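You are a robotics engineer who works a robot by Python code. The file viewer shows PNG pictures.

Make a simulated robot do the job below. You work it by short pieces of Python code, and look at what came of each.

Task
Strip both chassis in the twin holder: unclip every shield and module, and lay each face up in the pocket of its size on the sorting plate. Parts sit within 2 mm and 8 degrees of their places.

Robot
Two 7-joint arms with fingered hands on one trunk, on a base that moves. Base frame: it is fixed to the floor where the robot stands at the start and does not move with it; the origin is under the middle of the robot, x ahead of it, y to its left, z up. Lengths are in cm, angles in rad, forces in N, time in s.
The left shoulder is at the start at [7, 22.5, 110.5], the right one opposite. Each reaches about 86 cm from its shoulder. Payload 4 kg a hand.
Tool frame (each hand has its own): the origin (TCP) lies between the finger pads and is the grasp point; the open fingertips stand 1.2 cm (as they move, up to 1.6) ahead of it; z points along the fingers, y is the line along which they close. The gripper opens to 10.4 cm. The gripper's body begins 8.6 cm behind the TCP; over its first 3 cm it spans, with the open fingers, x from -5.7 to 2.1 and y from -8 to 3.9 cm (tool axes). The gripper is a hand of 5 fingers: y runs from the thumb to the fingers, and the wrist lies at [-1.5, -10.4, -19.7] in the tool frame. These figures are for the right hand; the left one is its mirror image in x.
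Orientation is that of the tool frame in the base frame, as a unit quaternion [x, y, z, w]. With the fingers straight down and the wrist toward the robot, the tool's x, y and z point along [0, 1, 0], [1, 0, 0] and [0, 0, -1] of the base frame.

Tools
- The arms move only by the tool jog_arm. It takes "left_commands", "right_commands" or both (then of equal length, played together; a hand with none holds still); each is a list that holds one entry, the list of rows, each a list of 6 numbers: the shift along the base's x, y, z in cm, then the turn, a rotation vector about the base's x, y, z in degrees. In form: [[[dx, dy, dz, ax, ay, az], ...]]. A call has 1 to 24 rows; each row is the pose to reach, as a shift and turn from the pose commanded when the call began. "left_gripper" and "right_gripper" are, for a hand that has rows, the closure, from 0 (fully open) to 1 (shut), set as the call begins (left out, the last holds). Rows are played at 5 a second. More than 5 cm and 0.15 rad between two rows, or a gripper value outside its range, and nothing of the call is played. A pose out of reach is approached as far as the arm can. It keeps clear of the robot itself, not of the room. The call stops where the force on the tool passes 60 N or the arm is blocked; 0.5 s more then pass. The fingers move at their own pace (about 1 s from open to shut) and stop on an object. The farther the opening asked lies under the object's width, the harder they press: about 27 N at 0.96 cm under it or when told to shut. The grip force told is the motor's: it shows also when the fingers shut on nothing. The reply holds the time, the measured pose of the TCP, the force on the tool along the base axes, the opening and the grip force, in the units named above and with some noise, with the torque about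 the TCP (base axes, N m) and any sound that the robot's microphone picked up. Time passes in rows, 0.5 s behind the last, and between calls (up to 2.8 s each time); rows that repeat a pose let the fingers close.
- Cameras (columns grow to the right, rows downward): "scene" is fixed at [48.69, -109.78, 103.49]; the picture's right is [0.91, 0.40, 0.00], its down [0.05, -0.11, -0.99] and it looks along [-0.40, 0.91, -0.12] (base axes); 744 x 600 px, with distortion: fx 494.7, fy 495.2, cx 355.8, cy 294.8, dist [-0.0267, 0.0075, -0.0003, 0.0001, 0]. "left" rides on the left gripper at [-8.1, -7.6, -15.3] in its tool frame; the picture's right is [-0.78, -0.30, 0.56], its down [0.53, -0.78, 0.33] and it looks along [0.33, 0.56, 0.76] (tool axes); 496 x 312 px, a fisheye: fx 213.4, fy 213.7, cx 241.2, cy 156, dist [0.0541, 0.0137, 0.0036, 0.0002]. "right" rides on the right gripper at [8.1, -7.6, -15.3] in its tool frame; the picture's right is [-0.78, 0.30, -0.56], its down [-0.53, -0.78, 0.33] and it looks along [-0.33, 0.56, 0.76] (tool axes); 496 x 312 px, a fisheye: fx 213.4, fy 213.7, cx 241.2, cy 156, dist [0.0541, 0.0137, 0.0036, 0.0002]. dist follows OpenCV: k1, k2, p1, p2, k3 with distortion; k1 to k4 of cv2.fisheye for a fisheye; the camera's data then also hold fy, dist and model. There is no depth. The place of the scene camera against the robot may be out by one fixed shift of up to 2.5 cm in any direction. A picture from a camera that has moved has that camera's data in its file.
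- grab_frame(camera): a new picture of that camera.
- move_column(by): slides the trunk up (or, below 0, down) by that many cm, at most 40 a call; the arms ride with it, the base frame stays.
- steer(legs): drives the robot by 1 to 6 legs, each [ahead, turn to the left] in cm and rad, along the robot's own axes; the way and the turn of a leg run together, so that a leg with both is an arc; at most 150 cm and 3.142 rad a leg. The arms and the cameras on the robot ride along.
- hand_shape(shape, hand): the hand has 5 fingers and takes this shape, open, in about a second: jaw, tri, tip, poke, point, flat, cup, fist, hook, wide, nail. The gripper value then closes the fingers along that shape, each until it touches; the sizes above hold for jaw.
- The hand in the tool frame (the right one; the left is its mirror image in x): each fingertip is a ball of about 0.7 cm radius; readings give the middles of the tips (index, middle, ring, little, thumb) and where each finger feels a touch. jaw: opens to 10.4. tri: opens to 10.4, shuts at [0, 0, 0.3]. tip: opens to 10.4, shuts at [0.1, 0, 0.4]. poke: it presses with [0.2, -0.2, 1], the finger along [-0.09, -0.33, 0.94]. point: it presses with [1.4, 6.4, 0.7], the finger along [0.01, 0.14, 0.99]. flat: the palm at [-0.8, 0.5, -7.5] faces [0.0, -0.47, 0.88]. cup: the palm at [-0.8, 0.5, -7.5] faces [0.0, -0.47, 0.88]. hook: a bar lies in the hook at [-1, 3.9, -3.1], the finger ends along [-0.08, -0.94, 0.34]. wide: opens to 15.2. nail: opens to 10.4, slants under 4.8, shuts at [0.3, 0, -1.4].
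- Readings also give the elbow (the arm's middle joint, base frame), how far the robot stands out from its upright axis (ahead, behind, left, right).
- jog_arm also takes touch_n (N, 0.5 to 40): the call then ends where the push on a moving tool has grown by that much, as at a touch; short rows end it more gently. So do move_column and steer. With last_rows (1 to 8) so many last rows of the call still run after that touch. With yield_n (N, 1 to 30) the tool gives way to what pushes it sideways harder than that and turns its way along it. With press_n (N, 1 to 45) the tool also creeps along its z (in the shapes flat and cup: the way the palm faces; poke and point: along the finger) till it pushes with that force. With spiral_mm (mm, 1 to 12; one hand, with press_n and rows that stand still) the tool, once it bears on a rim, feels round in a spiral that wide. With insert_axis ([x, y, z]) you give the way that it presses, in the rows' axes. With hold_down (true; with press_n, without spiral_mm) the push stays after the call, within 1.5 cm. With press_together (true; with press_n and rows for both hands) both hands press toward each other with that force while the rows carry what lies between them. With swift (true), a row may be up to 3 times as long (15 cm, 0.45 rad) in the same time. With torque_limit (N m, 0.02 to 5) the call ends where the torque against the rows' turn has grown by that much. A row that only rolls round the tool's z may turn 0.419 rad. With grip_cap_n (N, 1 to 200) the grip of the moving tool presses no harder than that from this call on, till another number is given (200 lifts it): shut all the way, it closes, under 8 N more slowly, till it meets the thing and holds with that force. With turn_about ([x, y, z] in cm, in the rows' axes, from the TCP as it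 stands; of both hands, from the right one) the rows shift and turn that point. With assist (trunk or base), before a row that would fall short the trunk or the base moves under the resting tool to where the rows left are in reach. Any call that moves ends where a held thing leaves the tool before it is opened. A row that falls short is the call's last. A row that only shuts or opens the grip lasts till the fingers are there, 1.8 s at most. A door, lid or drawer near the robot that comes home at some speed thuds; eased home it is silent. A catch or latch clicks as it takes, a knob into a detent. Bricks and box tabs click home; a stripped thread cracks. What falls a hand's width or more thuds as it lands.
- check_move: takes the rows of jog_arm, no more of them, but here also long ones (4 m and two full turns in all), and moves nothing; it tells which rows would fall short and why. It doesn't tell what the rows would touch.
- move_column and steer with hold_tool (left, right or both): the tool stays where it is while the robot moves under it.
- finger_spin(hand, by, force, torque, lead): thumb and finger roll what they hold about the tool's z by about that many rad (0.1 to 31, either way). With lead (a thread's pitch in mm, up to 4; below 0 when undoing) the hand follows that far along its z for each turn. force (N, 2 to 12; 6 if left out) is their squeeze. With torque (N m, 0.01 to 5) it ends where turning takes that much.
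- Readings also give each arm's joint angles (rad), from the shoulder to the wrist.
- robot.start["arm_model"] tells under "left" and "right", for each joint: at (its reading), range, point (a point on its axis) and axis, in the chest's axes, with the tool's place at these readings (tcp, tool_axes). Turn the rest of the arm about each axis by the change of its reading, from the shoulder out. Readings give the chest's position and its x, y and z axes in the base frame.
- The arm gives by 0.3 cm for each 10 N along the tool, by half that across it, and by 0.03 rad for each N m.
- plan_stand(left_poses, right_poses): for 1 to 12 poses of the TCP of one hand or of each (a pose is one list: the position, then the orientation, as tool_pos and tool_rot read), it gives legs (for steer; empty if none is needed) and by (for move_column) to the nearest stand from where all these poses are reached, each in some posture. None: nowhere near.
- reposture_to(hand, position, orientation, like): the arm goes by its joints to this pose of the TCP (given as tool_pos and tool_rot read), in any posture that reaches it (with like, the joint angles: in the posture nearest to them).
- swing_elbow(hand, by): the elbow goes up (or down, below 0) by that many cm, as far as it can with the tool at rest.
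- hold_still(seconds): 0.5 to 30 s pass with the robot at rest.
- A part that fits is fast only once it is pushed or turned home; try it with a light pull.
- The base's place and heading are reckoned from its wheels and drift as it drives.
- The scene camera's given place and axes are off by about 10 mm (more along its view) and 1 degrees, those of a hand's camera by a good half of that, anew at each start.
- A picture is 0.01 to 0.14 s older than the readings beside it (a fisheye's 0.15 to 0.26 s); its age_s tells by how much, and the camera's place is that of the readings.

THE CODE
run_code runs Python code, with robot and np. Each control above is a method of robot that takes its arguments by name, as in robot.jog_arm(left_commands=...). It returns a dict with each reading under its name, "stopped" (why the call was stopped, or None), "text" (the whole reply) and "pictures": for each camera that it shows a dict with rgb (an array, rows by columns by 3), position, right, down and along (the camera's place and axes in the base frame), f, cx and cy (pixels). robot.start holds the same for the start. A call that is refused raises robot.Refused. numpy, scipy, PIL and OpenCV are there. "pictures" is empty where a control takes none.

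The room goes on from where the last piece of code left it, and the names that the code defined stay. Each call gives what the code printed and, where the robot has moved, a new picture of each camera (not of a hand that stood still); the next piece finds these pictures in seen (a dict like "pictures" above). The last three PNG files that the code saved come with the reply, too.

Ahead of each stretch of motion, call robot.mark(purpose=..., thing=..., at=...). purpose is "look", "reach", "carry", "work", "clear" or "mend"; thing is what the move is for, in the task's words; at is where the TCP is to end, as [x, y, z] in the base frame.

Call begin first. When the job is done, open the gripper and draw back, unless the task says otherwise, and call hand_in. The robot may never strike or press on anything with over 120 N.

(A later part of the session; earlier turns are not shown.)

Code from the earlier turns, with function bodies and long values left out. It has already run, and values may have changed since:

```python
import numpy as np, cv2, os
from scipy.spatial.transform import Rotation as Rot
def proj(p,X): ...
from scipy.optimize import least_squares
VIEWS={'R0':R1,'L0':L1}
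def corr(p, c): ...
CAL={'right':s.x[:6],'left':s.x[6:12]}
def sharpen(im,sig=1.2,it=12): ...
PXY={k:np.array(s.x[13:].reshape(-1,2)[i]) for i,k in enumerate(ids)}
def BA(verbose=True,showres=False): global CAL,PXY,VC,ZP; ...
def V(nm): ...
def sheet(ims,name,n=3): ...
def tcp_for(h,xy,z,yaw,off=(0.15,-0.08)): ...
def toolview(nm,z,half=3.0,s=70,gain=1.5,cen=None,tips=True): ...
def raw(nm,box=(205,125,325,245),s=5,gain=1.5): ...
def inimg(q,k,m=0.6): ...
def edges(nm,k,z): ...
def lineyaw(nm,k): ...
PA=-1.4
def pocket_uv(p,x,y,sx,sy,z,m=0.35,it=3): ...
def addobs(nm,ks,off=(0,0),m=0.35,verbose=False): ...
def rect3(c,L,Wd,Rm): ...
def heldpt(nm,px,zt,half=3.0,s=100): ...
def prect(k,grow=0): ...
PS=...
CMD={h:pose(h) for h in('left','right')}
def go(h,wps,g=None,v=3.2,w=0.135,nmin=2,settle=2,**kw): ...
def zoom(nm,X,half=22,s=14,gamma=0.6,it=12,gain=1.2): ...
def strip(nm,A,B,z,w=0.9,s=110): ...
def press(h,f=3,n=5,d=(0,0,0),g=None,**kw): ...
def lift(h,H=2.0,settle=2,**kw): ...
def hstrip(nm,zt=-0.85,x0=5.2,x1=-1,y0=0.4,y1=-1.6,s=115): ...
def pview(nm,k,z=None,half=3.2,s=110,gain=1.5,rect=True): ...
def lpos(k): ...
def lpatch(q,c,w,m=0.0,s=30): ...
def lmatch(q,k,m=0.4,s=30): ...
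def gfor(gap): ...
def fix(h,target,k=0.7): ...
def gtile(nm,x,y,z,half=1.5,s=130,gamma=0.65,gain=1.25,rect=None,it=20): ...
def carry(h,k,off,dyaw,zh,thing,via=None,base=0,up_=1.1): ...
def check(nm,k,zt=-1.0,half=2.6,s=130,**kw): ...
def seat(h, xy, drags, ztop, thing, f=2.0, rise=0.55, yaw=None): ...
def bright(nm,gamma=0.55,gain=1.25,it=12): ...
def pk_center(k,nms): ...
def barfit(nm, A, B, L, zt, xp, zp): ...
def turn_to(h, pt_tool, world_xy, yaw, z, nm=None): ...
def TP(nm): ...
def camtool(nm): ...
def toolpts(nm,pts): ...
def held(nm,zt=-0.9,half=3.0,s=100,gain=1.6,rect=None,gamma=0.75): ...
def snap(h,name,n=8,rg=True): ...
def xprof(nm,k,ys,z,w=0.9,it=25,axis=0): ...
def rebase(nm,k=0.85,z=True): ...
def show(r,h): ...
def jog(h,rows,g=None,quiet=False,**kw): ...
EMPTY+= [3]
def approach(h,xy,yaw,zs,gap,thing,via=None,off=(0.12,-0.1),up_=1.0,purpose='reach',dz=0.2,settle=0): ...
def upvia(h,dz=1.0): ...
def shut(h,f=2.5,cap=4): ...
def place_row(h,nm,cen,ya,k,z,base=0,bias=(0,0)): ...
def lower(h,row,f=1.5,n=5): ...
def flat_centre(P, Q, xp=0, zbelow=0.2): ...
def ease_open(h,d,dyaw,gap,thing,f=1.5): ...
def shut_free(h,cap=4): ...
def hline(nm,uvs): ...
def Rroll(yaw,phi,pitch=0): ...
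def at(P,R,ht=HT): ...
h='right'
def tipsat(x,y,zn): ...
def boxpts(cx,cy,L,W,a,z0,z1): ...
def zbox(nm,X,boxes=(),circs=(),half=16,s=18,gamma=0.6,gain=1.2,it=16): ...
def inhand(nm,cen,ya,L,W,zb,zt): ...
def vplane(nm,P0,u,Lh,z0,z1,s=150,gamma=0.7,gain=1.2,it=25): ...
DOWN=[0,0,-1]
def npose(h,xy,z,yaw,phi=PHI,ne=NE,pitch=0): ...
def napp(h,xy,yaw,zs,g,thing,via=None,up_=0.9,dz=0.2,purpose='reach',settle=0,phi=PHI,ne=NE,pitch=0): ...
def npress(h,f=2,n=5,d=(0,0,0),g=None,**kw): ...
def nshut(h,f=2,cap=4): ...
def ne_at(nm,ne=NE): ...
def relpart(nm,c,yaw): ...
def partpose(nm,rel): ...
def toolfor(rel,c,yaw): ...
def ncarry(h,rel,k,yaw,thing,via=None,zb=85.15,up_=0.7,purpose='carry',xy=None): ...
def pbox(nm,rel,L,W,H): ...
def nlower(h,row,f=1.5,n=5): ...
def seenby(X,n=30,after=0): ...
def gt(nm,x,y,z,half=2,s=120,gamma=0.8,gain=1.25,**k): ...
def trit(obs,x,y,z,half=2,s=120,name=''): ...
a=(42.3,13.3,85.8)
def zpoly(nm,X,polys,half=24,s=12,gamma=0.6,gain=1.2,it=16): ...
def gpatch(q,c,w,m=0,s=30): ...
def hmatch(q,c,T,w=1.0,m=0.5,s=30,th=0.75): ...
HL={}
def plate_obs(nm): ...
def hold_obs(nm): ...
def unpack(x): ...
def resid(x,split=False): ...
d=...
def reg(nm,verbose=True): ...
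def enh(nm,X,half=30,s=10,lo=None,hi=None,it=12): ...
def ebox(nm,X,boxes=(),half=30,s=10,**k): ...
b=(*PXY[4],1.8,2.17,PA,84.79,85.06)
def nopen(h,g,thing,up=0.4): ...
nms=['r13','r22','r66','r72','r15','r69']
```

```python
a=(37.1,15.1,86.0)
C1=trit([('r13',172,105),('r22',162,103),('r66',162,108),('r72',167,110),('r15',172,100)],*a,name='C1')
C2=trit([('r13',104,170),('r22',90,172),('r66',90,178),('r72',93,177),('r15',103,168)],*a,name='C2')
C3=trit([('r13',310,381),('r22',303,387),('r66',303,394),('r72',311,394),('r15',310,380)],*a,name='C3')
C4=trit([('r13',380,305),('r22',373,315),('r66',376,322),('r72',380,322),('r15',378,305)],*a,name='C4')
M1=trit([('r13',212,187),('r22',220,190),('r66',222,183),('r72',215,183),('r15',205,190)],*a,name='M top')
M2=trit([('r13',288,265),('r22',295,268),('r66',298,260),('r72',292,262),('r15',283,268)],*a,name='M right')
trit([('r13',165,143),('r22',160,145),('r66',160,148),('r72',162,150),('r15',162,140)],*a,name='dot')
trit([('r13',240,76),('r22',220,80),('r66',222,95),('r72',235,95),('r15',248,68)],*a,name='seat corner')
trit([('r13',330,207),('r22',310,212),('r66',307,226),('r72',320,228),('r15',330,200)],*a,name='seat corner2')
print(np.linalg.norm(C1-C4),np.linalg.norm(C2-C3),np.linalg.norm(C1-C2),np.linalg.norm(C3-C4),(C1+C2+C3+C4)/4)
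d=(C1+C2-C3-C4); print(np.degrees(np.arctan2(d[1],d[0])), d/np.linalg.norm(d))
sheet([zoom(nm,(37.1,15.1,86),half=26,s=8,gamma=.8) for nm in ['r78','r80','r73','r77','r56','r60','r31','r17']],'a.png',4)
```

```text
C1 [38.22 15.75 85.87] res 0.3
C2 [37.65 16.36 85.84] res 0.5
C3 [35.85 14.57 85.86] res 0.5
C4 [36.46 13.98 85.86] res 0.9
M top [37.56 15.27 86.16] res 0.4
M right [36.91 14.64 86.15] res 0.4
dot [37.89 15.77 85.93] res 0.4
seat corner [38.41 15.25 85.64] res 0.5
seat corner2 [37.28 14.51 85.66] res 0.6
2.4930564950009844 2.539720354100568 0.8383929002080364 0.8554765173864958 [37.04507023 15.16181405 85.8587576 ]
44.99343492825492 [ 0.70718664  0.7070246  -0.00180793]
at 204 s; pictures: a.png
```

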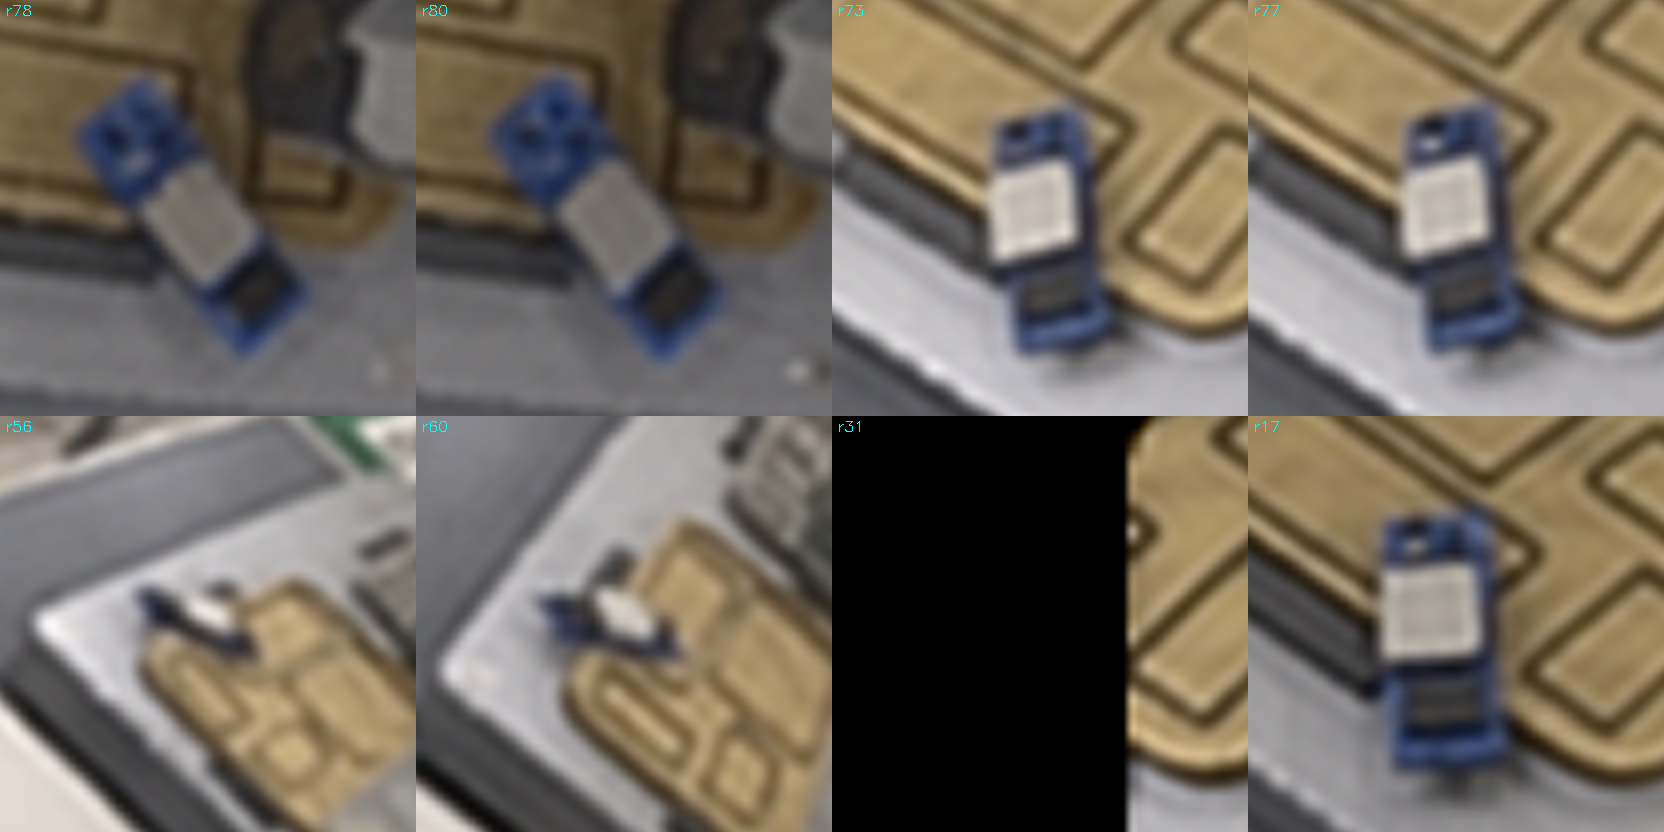

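```python
def chk(h,wps):
    p,R=CMD[h]; rows=[]
    for w in wps: rows.append([float(x) for x in np.r_[np.array(w[0])-p,np.degrees(Rot.from_matrix(w[1]@R.T).as_rotvec())]])
    r=robot.check_move(**{h+'_commands':[rows]}); return r['text']
for yw in (-45,-35):
    for ph in (-14,):
        tp,tR=npose(h,(37.05,15.16),85.75,yw,ph); print(yw,ph,chk(h,[(tp+[0,0,1.5],tR),(tp,tR)])[:600])
```

```text
-45 -14 every row is in reach
right fingertips at the last pose, as now bent (base frame): [[38.3, 13.9, 86.3], [35.3, 14.2, 89.3], [33.9, 13.2, 89.7], [32.9, 12.4, 90.1], [35.5, 16.6, 86.5]]
-35 -14 every row is in reach
right fingertips at the last pose, as now bent (base frame): [[38.5, 14.1, 86.3], [35.5, 13.9, 89.3], [34.3, 12.7, 89.7], [33.5, 11.7, 90.1], [35.3, 16.3, 86.5]]
at 204 s; pictures: scene
```

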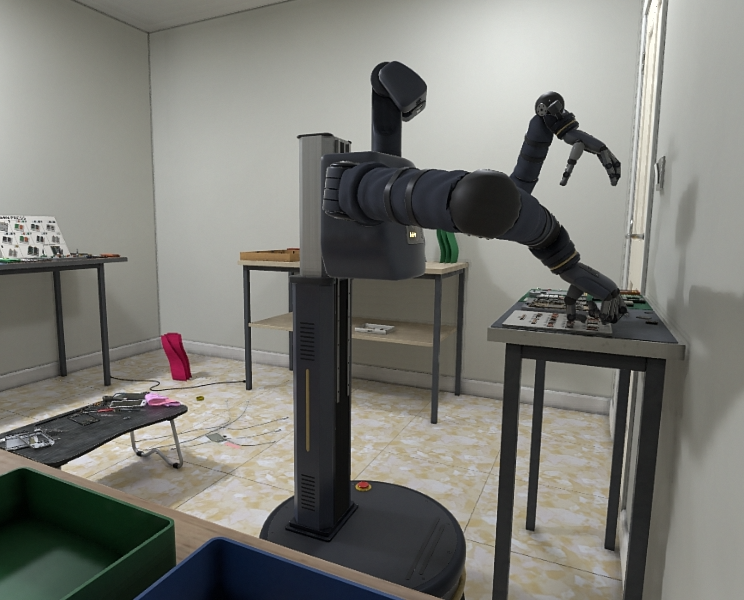

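```python
rebase('r84',k=0.3)
p,R=CMD[h]
r=napp(h,(37.07,15.18),-45,85.83,gfor(1.5),'socket module',via=[(p+[-2,3,1.7],R)],dz=0.45,up_=0.7,settle=2)
snap(h,'r85'); print(ne_at('r85')); show(r,h)
SK=[C1,C2,C3,C4]
sheet([zpoly('r85',(37.05,15.16,86),[],half=36,s=8),zpoly('r85',(37.05,15.16,86),[SK],half=36,s=8)],'a.png',2)
```

```text
reg r85 plate 11 holder 0 med px 0.24
r85 true [37.12 15.13 85.54] yaw -44.8 zax [0.172 0.169] true-cmd [-0.02 -0.11  0.05] reg
[37.05 15.07 86.33]
t 206.4  pos [37.13 15.32 85.25] F [-0.36, 0.04, -0.19] w 1.38 gf 0.0 tips [0.32, 1.39, -1.36] [0.33, -1.58, -1.48]
at 206 s; pictures: scene, right, a.png
```

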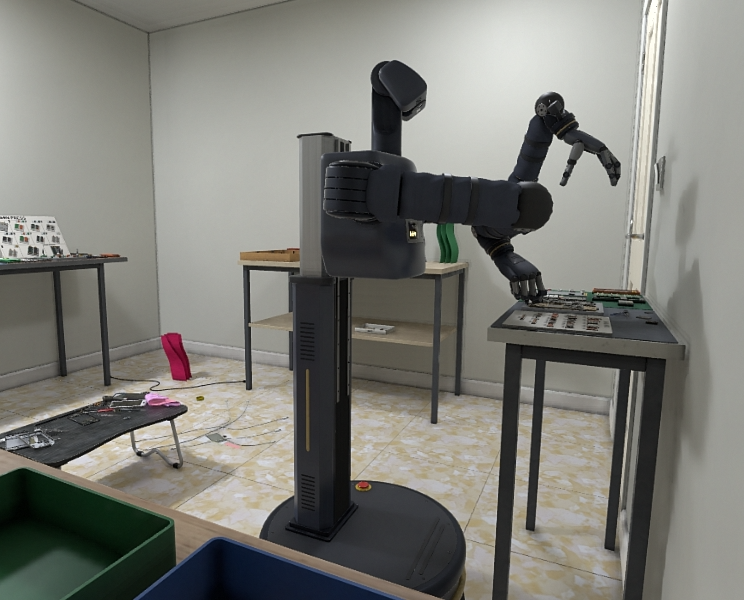

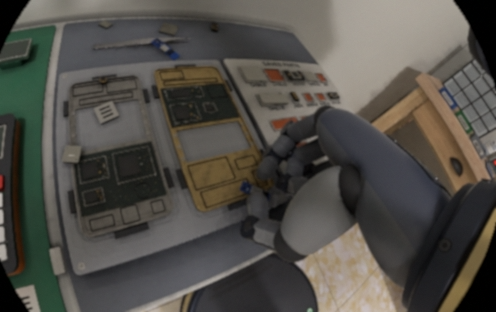

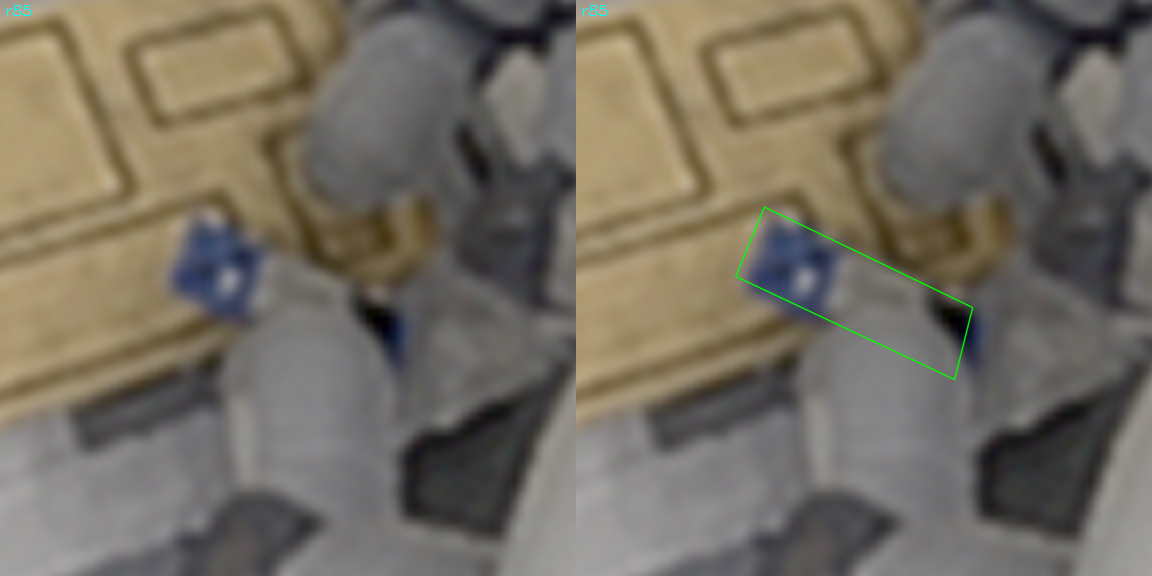

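```python
def reg(nm,verbose=True):
    VC.pop(nm,None); p=VIEWS[nm]
    X,U=plate_obs(nm); n0=len(X); w=[1]*n0; far=p['tool'][0][1]>10
    if n0<9 or far:
        I,U2=hold_obs(nm); X=X+[HL[i][0] for i in I]; U=U+U2
        w=[0.5 if (far and len(I)>5) else 1]*n0+[1]*len(I)
    if len(X)<2: print('reg: too few'); return
    X=np.array(X);U=np.array(U); w=np.array(w,float)[:,None]; W=w.copy()
    def e(v): c=CAL[p['hand']].copy(); c[:6]+=v; return proj(corr(p,c),X)-U
    v=np.zeros(6)
    for it in range(4):
        v=least_squares(lambda v:np.r_[(e(v)*W/.25).ravel(),v[:3]/.08,v[3:]/.002],v).x; W=w/np.sqrt(1+(np.linalg.norm(e(v),axis=1,keepdims=True)/.4)**2)
    VC[nm]=v
    print('reg',nm,'plate',n0,'holder',len(X)-n0,'med px',np.median(np.linalg.norm(e(v),axis=1)).round(2))
reg('r85'); n=ne_at('r85'); print(n)
a1=zpoly('r85',(37.05,15.16,86),[SK],half=36,s=8)
d=np.array([37.09,15.14])-n[:2]; print(d)
jog(h,[[d[0],d[1],-0.2,0,0,0],[d[0],d[1],85.97-n[2],0,0,0]],quiet=True)
r=npress(h,1.5,5)
snap(h,'r86'); print(ne_at('r86'))
sheet([a1,zpoly('r86',(37.05,15.16,86),[SK],half=36,s=8)],'a.png',2)
```

```text
reg r85 plate 11 holder 14 med px 0.41
[37.18 15.05 86.23]
[-0.09  0.09]
t 208.3  pos [36.85 15.4  84.8 ] F [0.0, 0.02, 0.05] w 1.38 gf 0.1 tips [0.32, 1.39, -1.36] [0.33, -1.58, -1.48]
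   touch [(4, [0.19, -0.9, -0.77])] world [[36.2, 16.03, 85.59]]
reg r86 plate 1 holder 13 med px 0.22
r86 true [37.15 15.27 85.05] yaw -44.7 zax [0.171 0.17 ] true-cmd [ 0.1  -0.07  0.25] reg
[37.08 15.2  85.84]
at 208 s; pictures: scene, right, a.png
```

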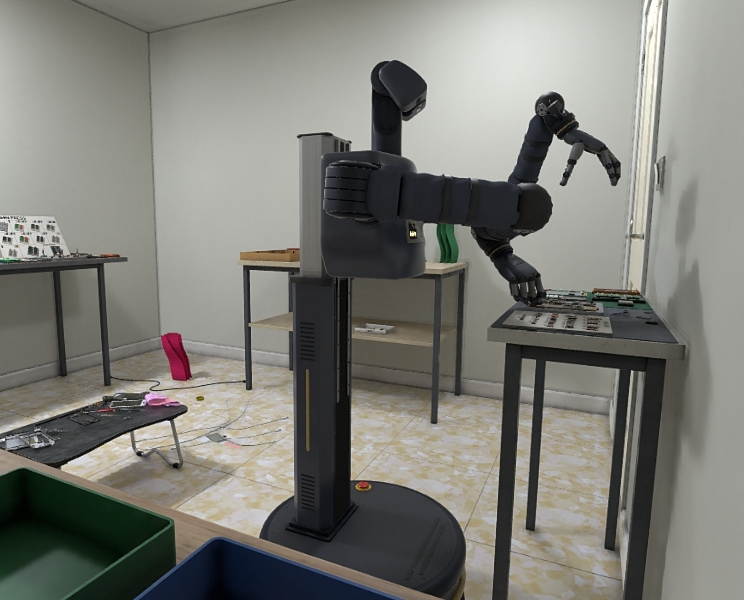

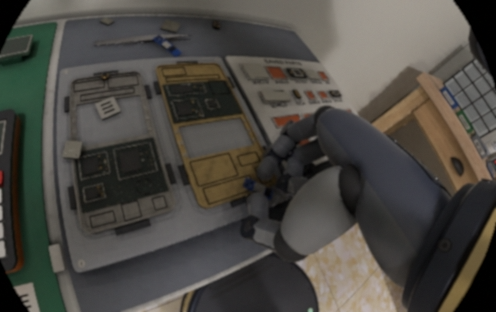

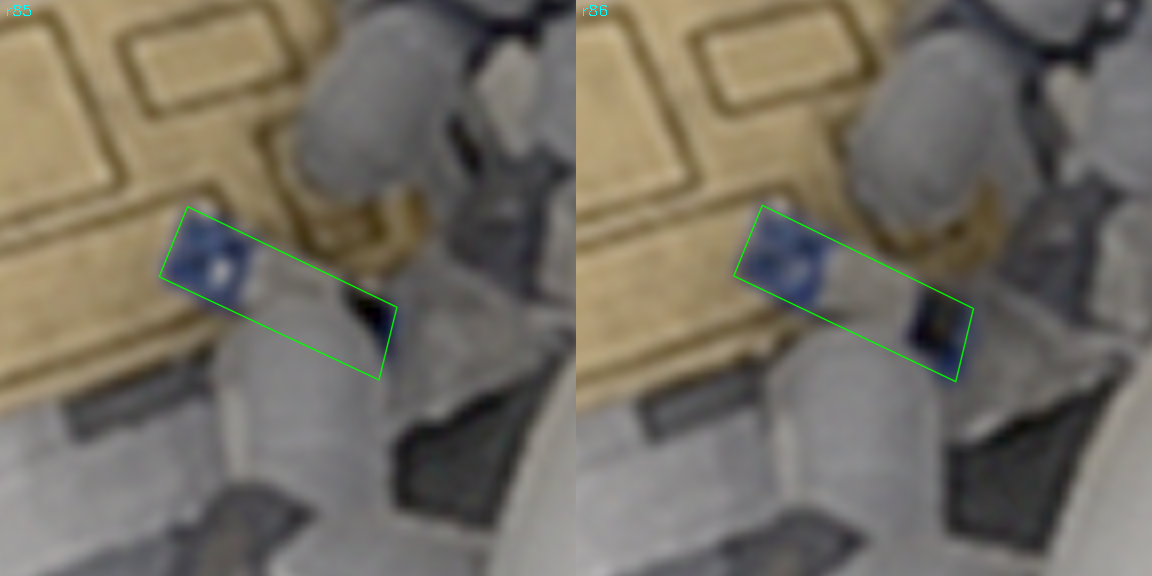

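```python
ok=nshut(h,1.5); print(ok)
snap(h,'r87'); print(ne_at('r87'))
sheet([zpoly('r87',(37.05,15.16,86),[],half=30,s=10),zpoly('r87',(37.05,15.16,86),[SK],half=30,s=10)],'a.png',2)
```

```text
t 210.6  pos [36.88 15.39 84.84] F [0.96, 0.01, 2.08] w 0.43 gf 4.3 tips [0.33, 0.83, -1.31] [0.36, -1.12, -1.6]
   touch [(0, [0.06, 0.38, -0.81]), (4, [0.16, -0.68, -1.25])] world [[37.05, 15.03, 85.64], [36.29, 15.76, 86.09]]
True
reg r87 plate 3 holder 12 med px 0.27
r87 true [37.09 15.24 85.  ] yaw -44.7 zax [0.17  0.169] true-cmd [ 0.04 -0.1   0.2 ] reg
[37.02 15.17 85.79]
at 211 s; pictures: scene, right, a.png
```

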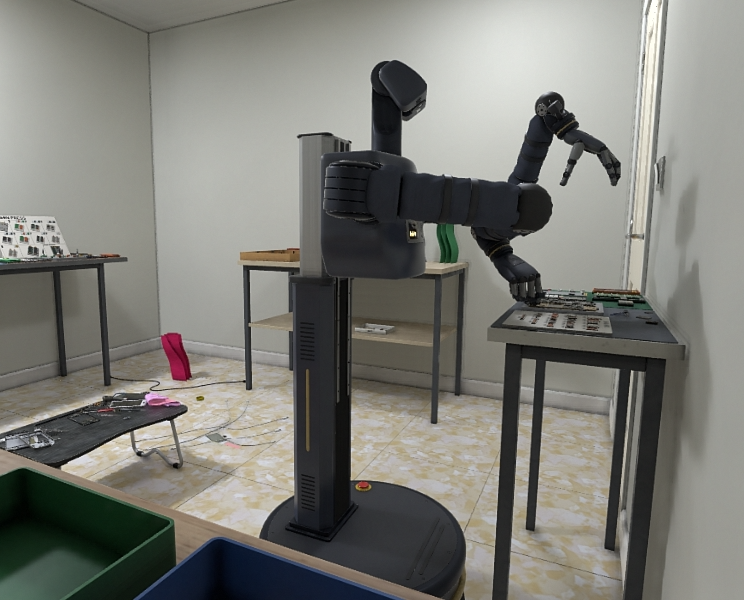

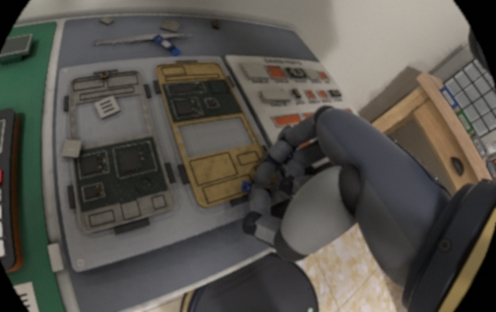

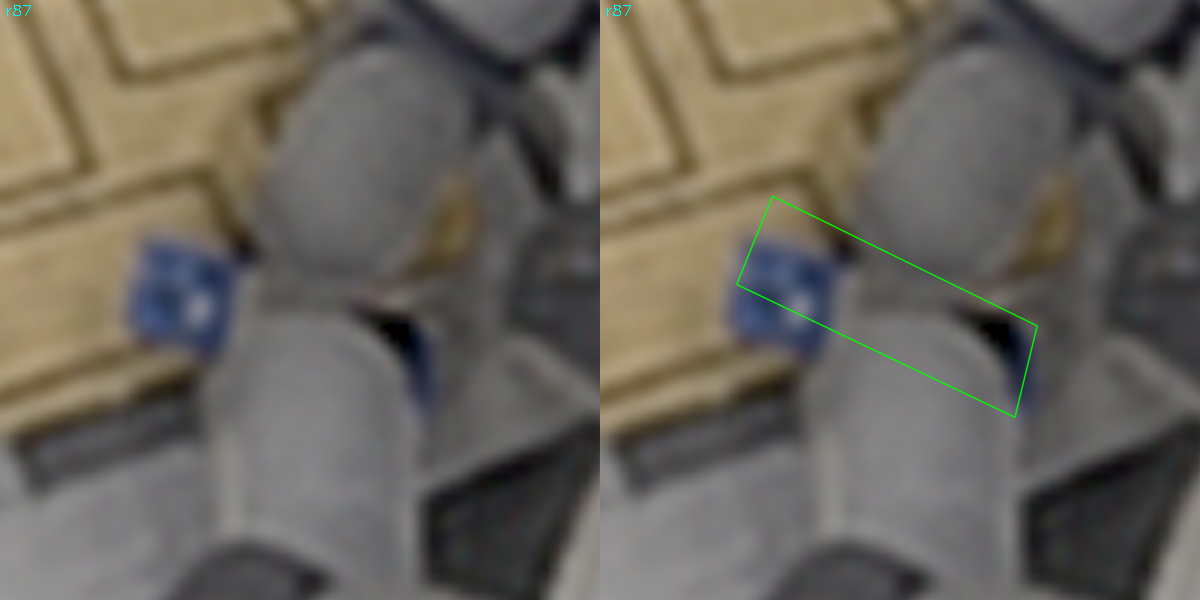

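```python
rel=relpart('r87',(36.93,15.27,85.65),-45+6)
rebase('r87',k=0.5,z=False)
p,R=CMD[h]
r=ncarry(h,rel,15,PA,'socket module',via=[(p+[0,0,1.0],R,0.5),(p+[1,-4,1.4],R)],zb=85.25)
snap(h,'r88')
b=pbox('r88',rel,0.85,2.45,0.22); print(np.round(b,2))
pk=(*PXY[15],*PS[15],PA,84.79,84.92)
sheet([zbox('r88',(*PXY[15],85.1),half=30,s=10),zbox('r88',(*PXY[15],85.1),[b,pk],half=30,s=10)],'b.png',2)
```

```text
t 213.4  pos [42.75 -5.81 84.62] F [0.43, 0.06, -0.19] w 0.38 gf 2.9 tips [0.33, 0.83, -1.31] [0.36, -1.12, -1.6]
   touch [(0, [0.18, 0.3, -0.75]), (4, [0.23, -0.63, -1.11])] world [[43.05, -5.86, 85.39], [42.12, -5.78, 85.75]]
reg r88 plate 24 holder 0 med px 0.19
r88 true [42.76 -6.02 84.82] yaw -7.1 zax [0.031 0.244] true-cmd [-0.15 -0.04  0.23] reg
[42.62 -6.09  0.85  2.45 -1.46 85.47 85.69]
at 213 s; pictures: scene, right, b.png
```

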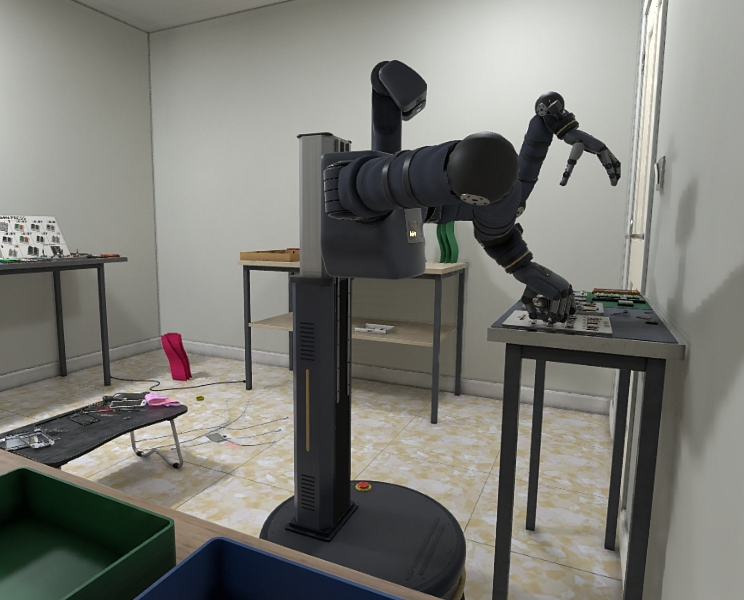

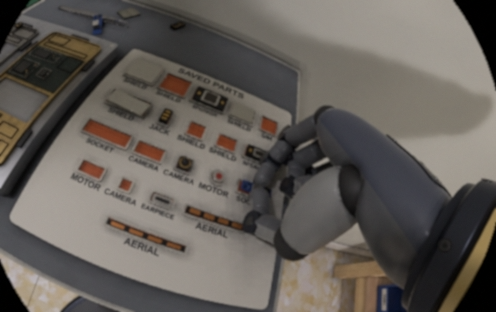

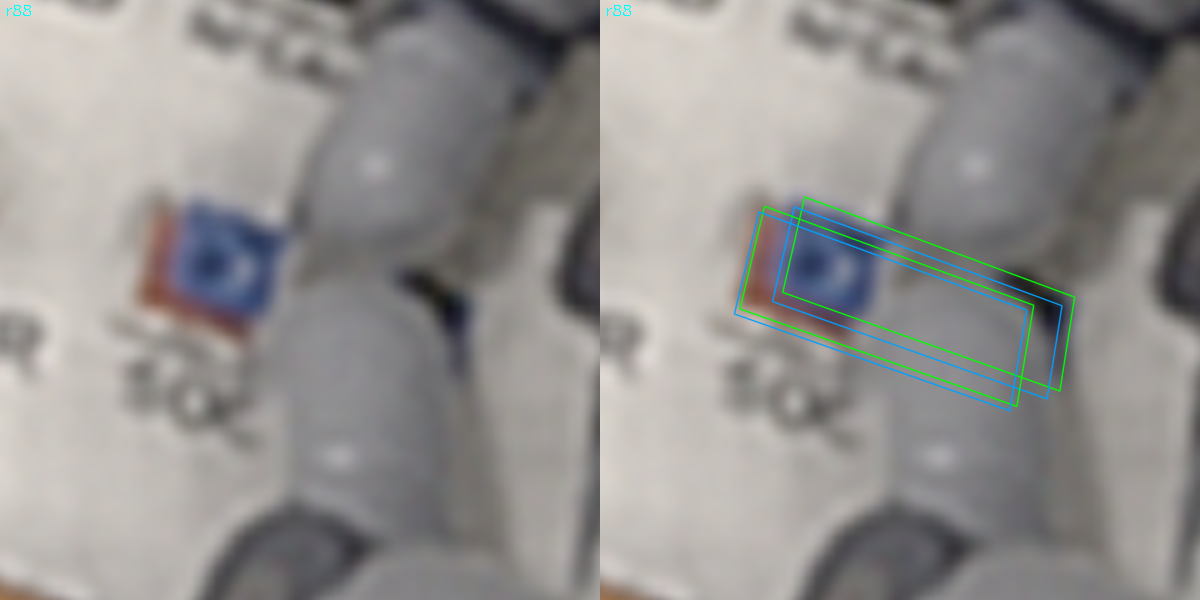

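```python
rel=relpart('r88',(42.60,-6.04,85.47),-1.46)
row=np.array([0.18,0,-0.45,0,0,0]); r=jog(h,[row*[1,1,.5,1,1,1],row,row,row])
snap(h,'r89')
b=pbox('r89',rel,0.85,2.45,0.22); print(np.round(b,2))
sheet([zbox('r89',(*PXY[15],85.1),half=30,s=10),zbox('r89',(*PXY[15],85.1),[b,pk],half=30,s=10)],'b.png',2)
```

```text
t 214.3  pos [42.86 -5.83 84.29] F [-0.28, 0.25, -0.55] w 0.38 gf 3.2 tips [0.33, 0.83, -1.31] [0.32, -1.14, -1.44]
   touch [(0, [0.1, 0.31, -0.76]), (4, [0.13, -0.61, -1.17])] world [[43.16, -5.96, 85.05], [42.23, -5.92, 85.45]]
reg r89 plate 24 holder 0 med px 0.2
r89 true [42.98 -6.06 84.35] yaw -7.2 zax [0.03  0.244] true-cmd [-0.12 -0.09  0.21] reg
[42.82 -6.08  0.85  2.45 -1.51 85.   85.22]
at 214 s; pictures: scene, right, b.png
```

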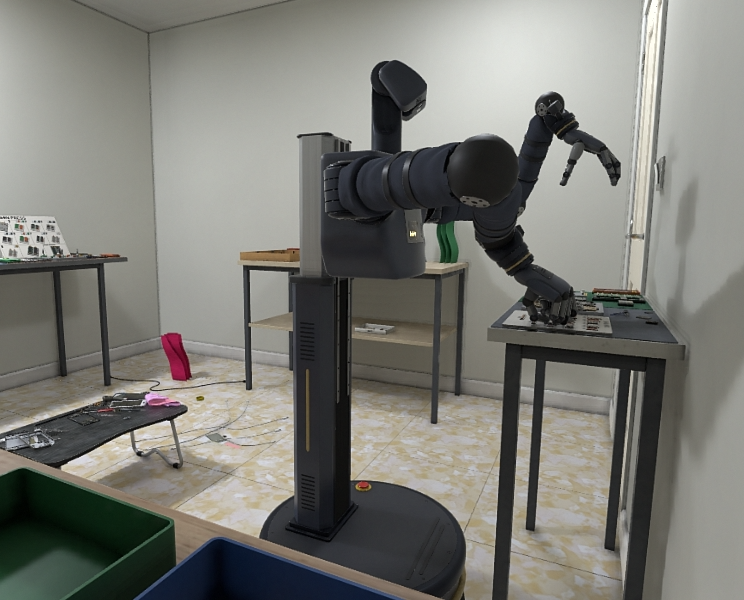

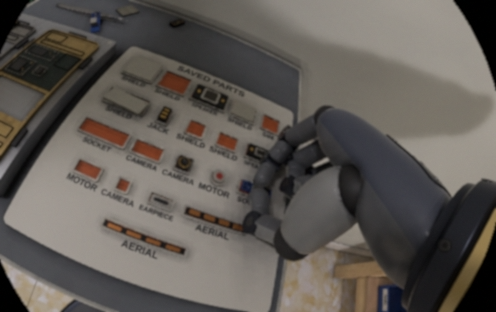

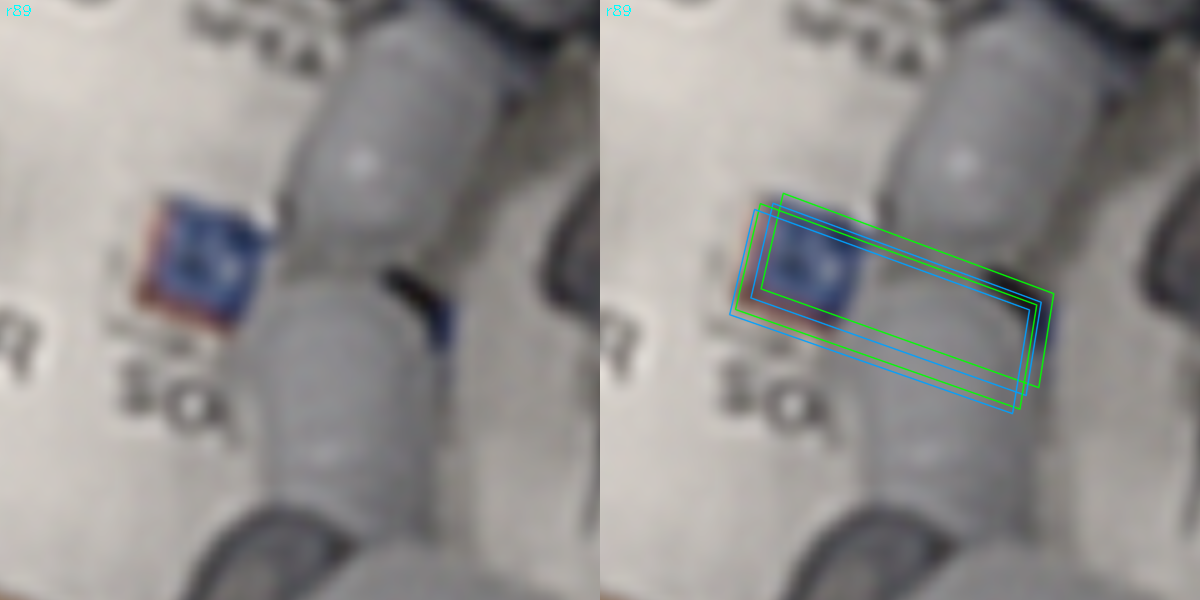

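```python
r=jog(h,[[-0.05,0.04,0,0,0,0],[-0.05,0.04,-0.1,0,0,0]],quiet=True)
r=npress(h,1.8,4)
snap(h,'r90'); print(np.round(pbox('r90',rel,0.85,2.45,0.22),2))
b=(*PXY[15],0.85,2.45,PA,84.79,85.01)
sheet([zbox('r90',(*PXY[15],85.1),half=30,s=10),zbox('r90',(*PXY[15],85.1),[b],half=30,s=10)],'b.png',2)
```

```text
t 215.8  pos [42.83 -5.8  84.24] F [-0.08, -0.71, 1.84] w 0.39 gf 3.1 tips [0.33, 0.83, -1.31] [0.34, -1.24, -1.49]
   touch [(0, [0.09, 0.35, -0.87]), (4, [0.07, -0.57, -1.08])] world [[43.16, -5.97, 85.11], [42.24, -5.93, 85.3]]
reg r90 plate 24 holder 0 med px 0.21
r90 true [42.88 -6.   84.29] yaw -7.2 zax [0.031 0.244] true-cmd [-0.17 -0.07  0.1 ] reg
[42.72 -6.02  0.85  2.45 -1.55 84.93 85.15]
at 216 s; pictures: scene, b.png
```

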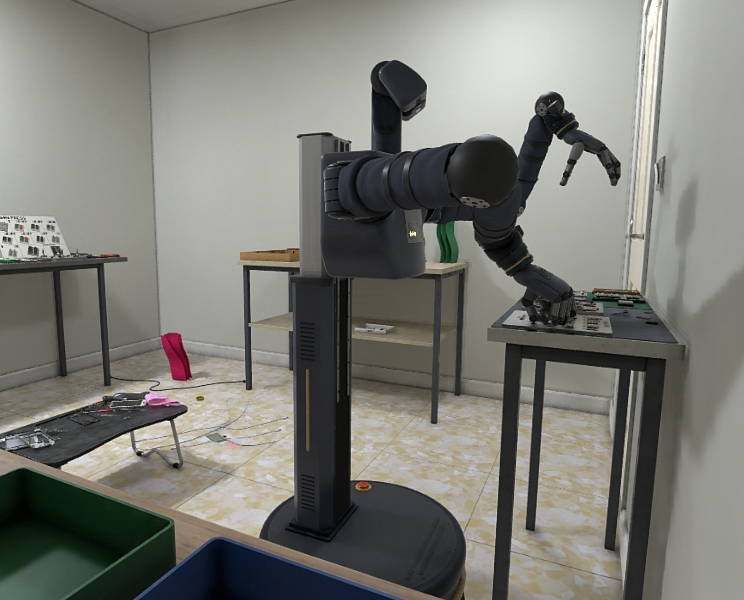

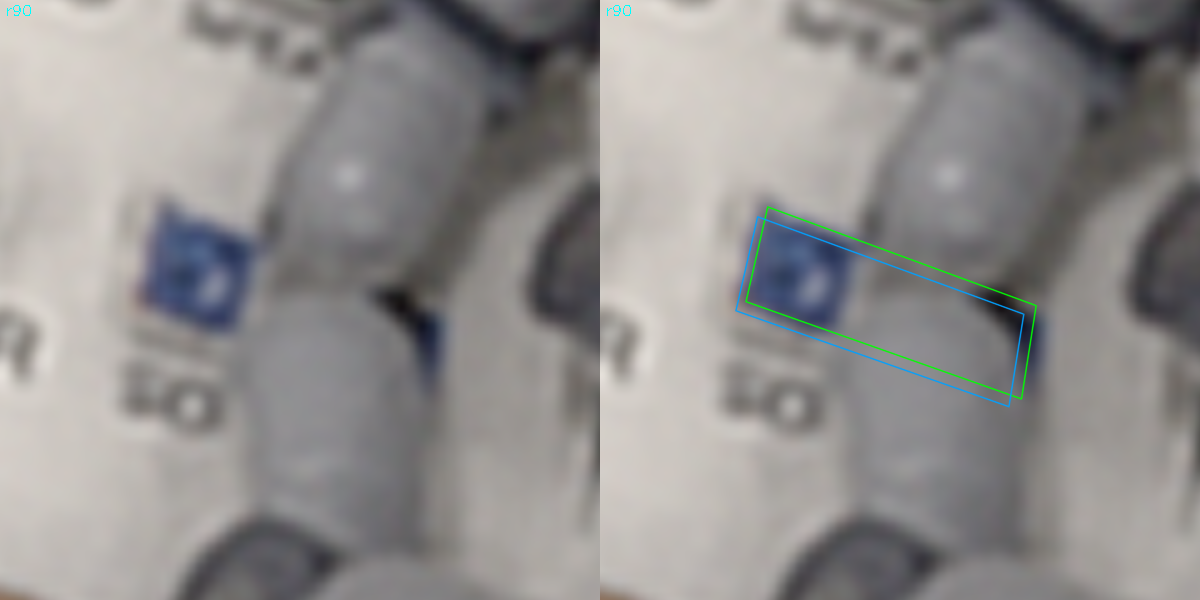

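```python
jog(h,[[0.05,0,0,0,0,0]]*3,press_n=1.5,insert_axis=DOWN,quiet=True)
r=nopen(h,gfor(2.3),'socket module',0.6)
snap(h,'r91')
sheet([zbox('r91',(*PXY[15],85.1),half=30,s=10),zbox('r91',(*PXY[15],85.1),[b],half=30,s=10)],'b.png',2)
```

```text
t 218.7  pos [42.98 -5.83 84.72] F [0.5, 0.2, -0.3] w 1.98 gf 0.0 tips [0.33, 1.72, -1.39] [0.24, -1.77, -1.57]
reg r91 plate 24 holder 0 med px 0.18
r91 true [42.91 -6.06 84.75] yaw -7.2 zax [0.029 0.244] true-cmd [-0.19 -0.13 -0.1 ] reg
at 219 s; pictures: scene, right, b.png
```

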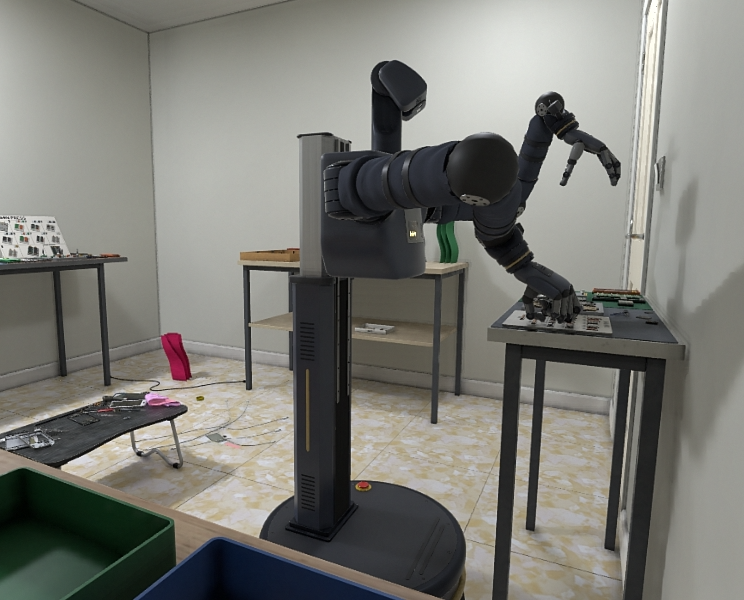

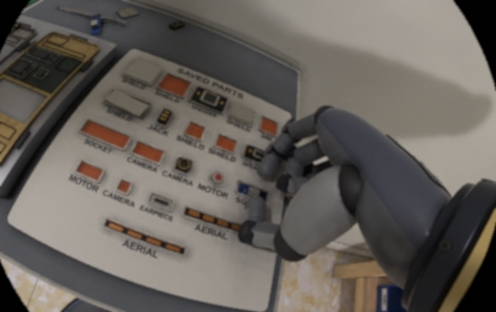

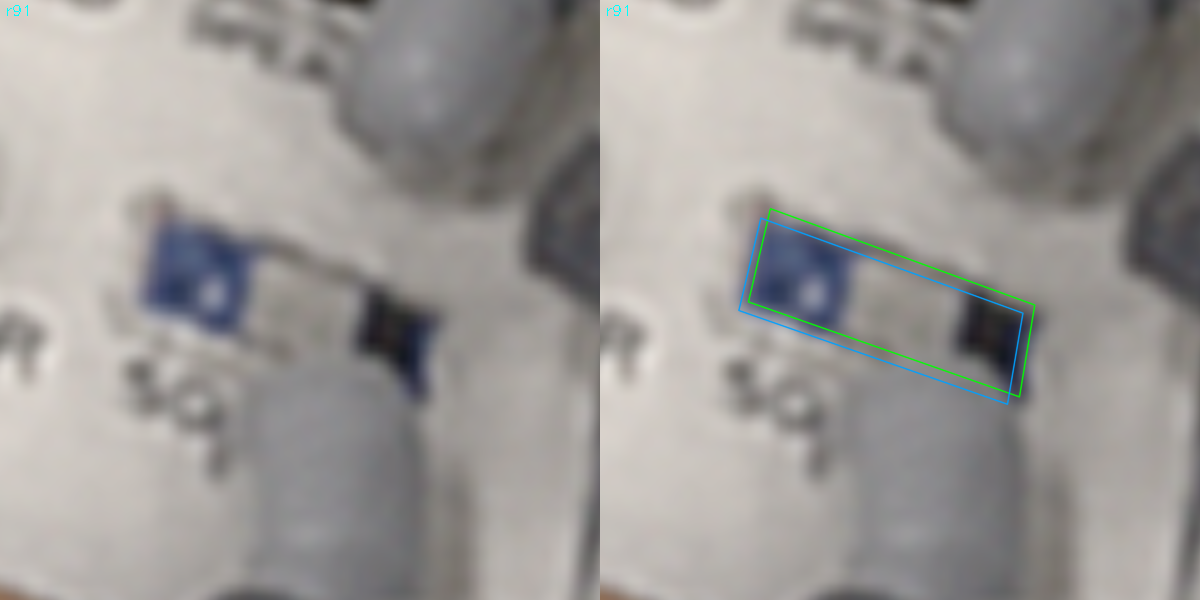

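```python
EMPTY.remove(15)
nms=['r86','r78','r72','r13','r22','r8']
for nm in nms+['r9','r11','r66']: print(nm,V(nm)['position'].round(1))
sheet([gt(nm,47.3,24.9,85.8) for nm in ['r86','r78','r72','r13','r66','r9']],'a.png',3)
sheet([gt(nm,44.0,28.3,85.9,half=1.5,s=160) for nm in ['r86','r78','r72','r13','r66','r85']],'b.png',3)
sheet([gt(nm,51.2,25.1,85.8,half=1.2,s=200) for nm in ['r86','r78','r72','r8','r22','r9']],'c.png',3)
```

```text
r86 [ 34.8  24.2 100.4]
r78 [ 36.2  21.8 100.3]
r72 [34.7 12.  99.7]
r13 [40.3  9.4 98.3]
r22 [39.5 15.  98. ]
r8 [43.7 15.9 98.1]
r9 [ 43.7  15.9 101. ]
r11 [ 44.4  16.1 100.9]
r66 [35.3 15.9 98.1]
at 219 s; pictures: a.png, b.png, c.png
```

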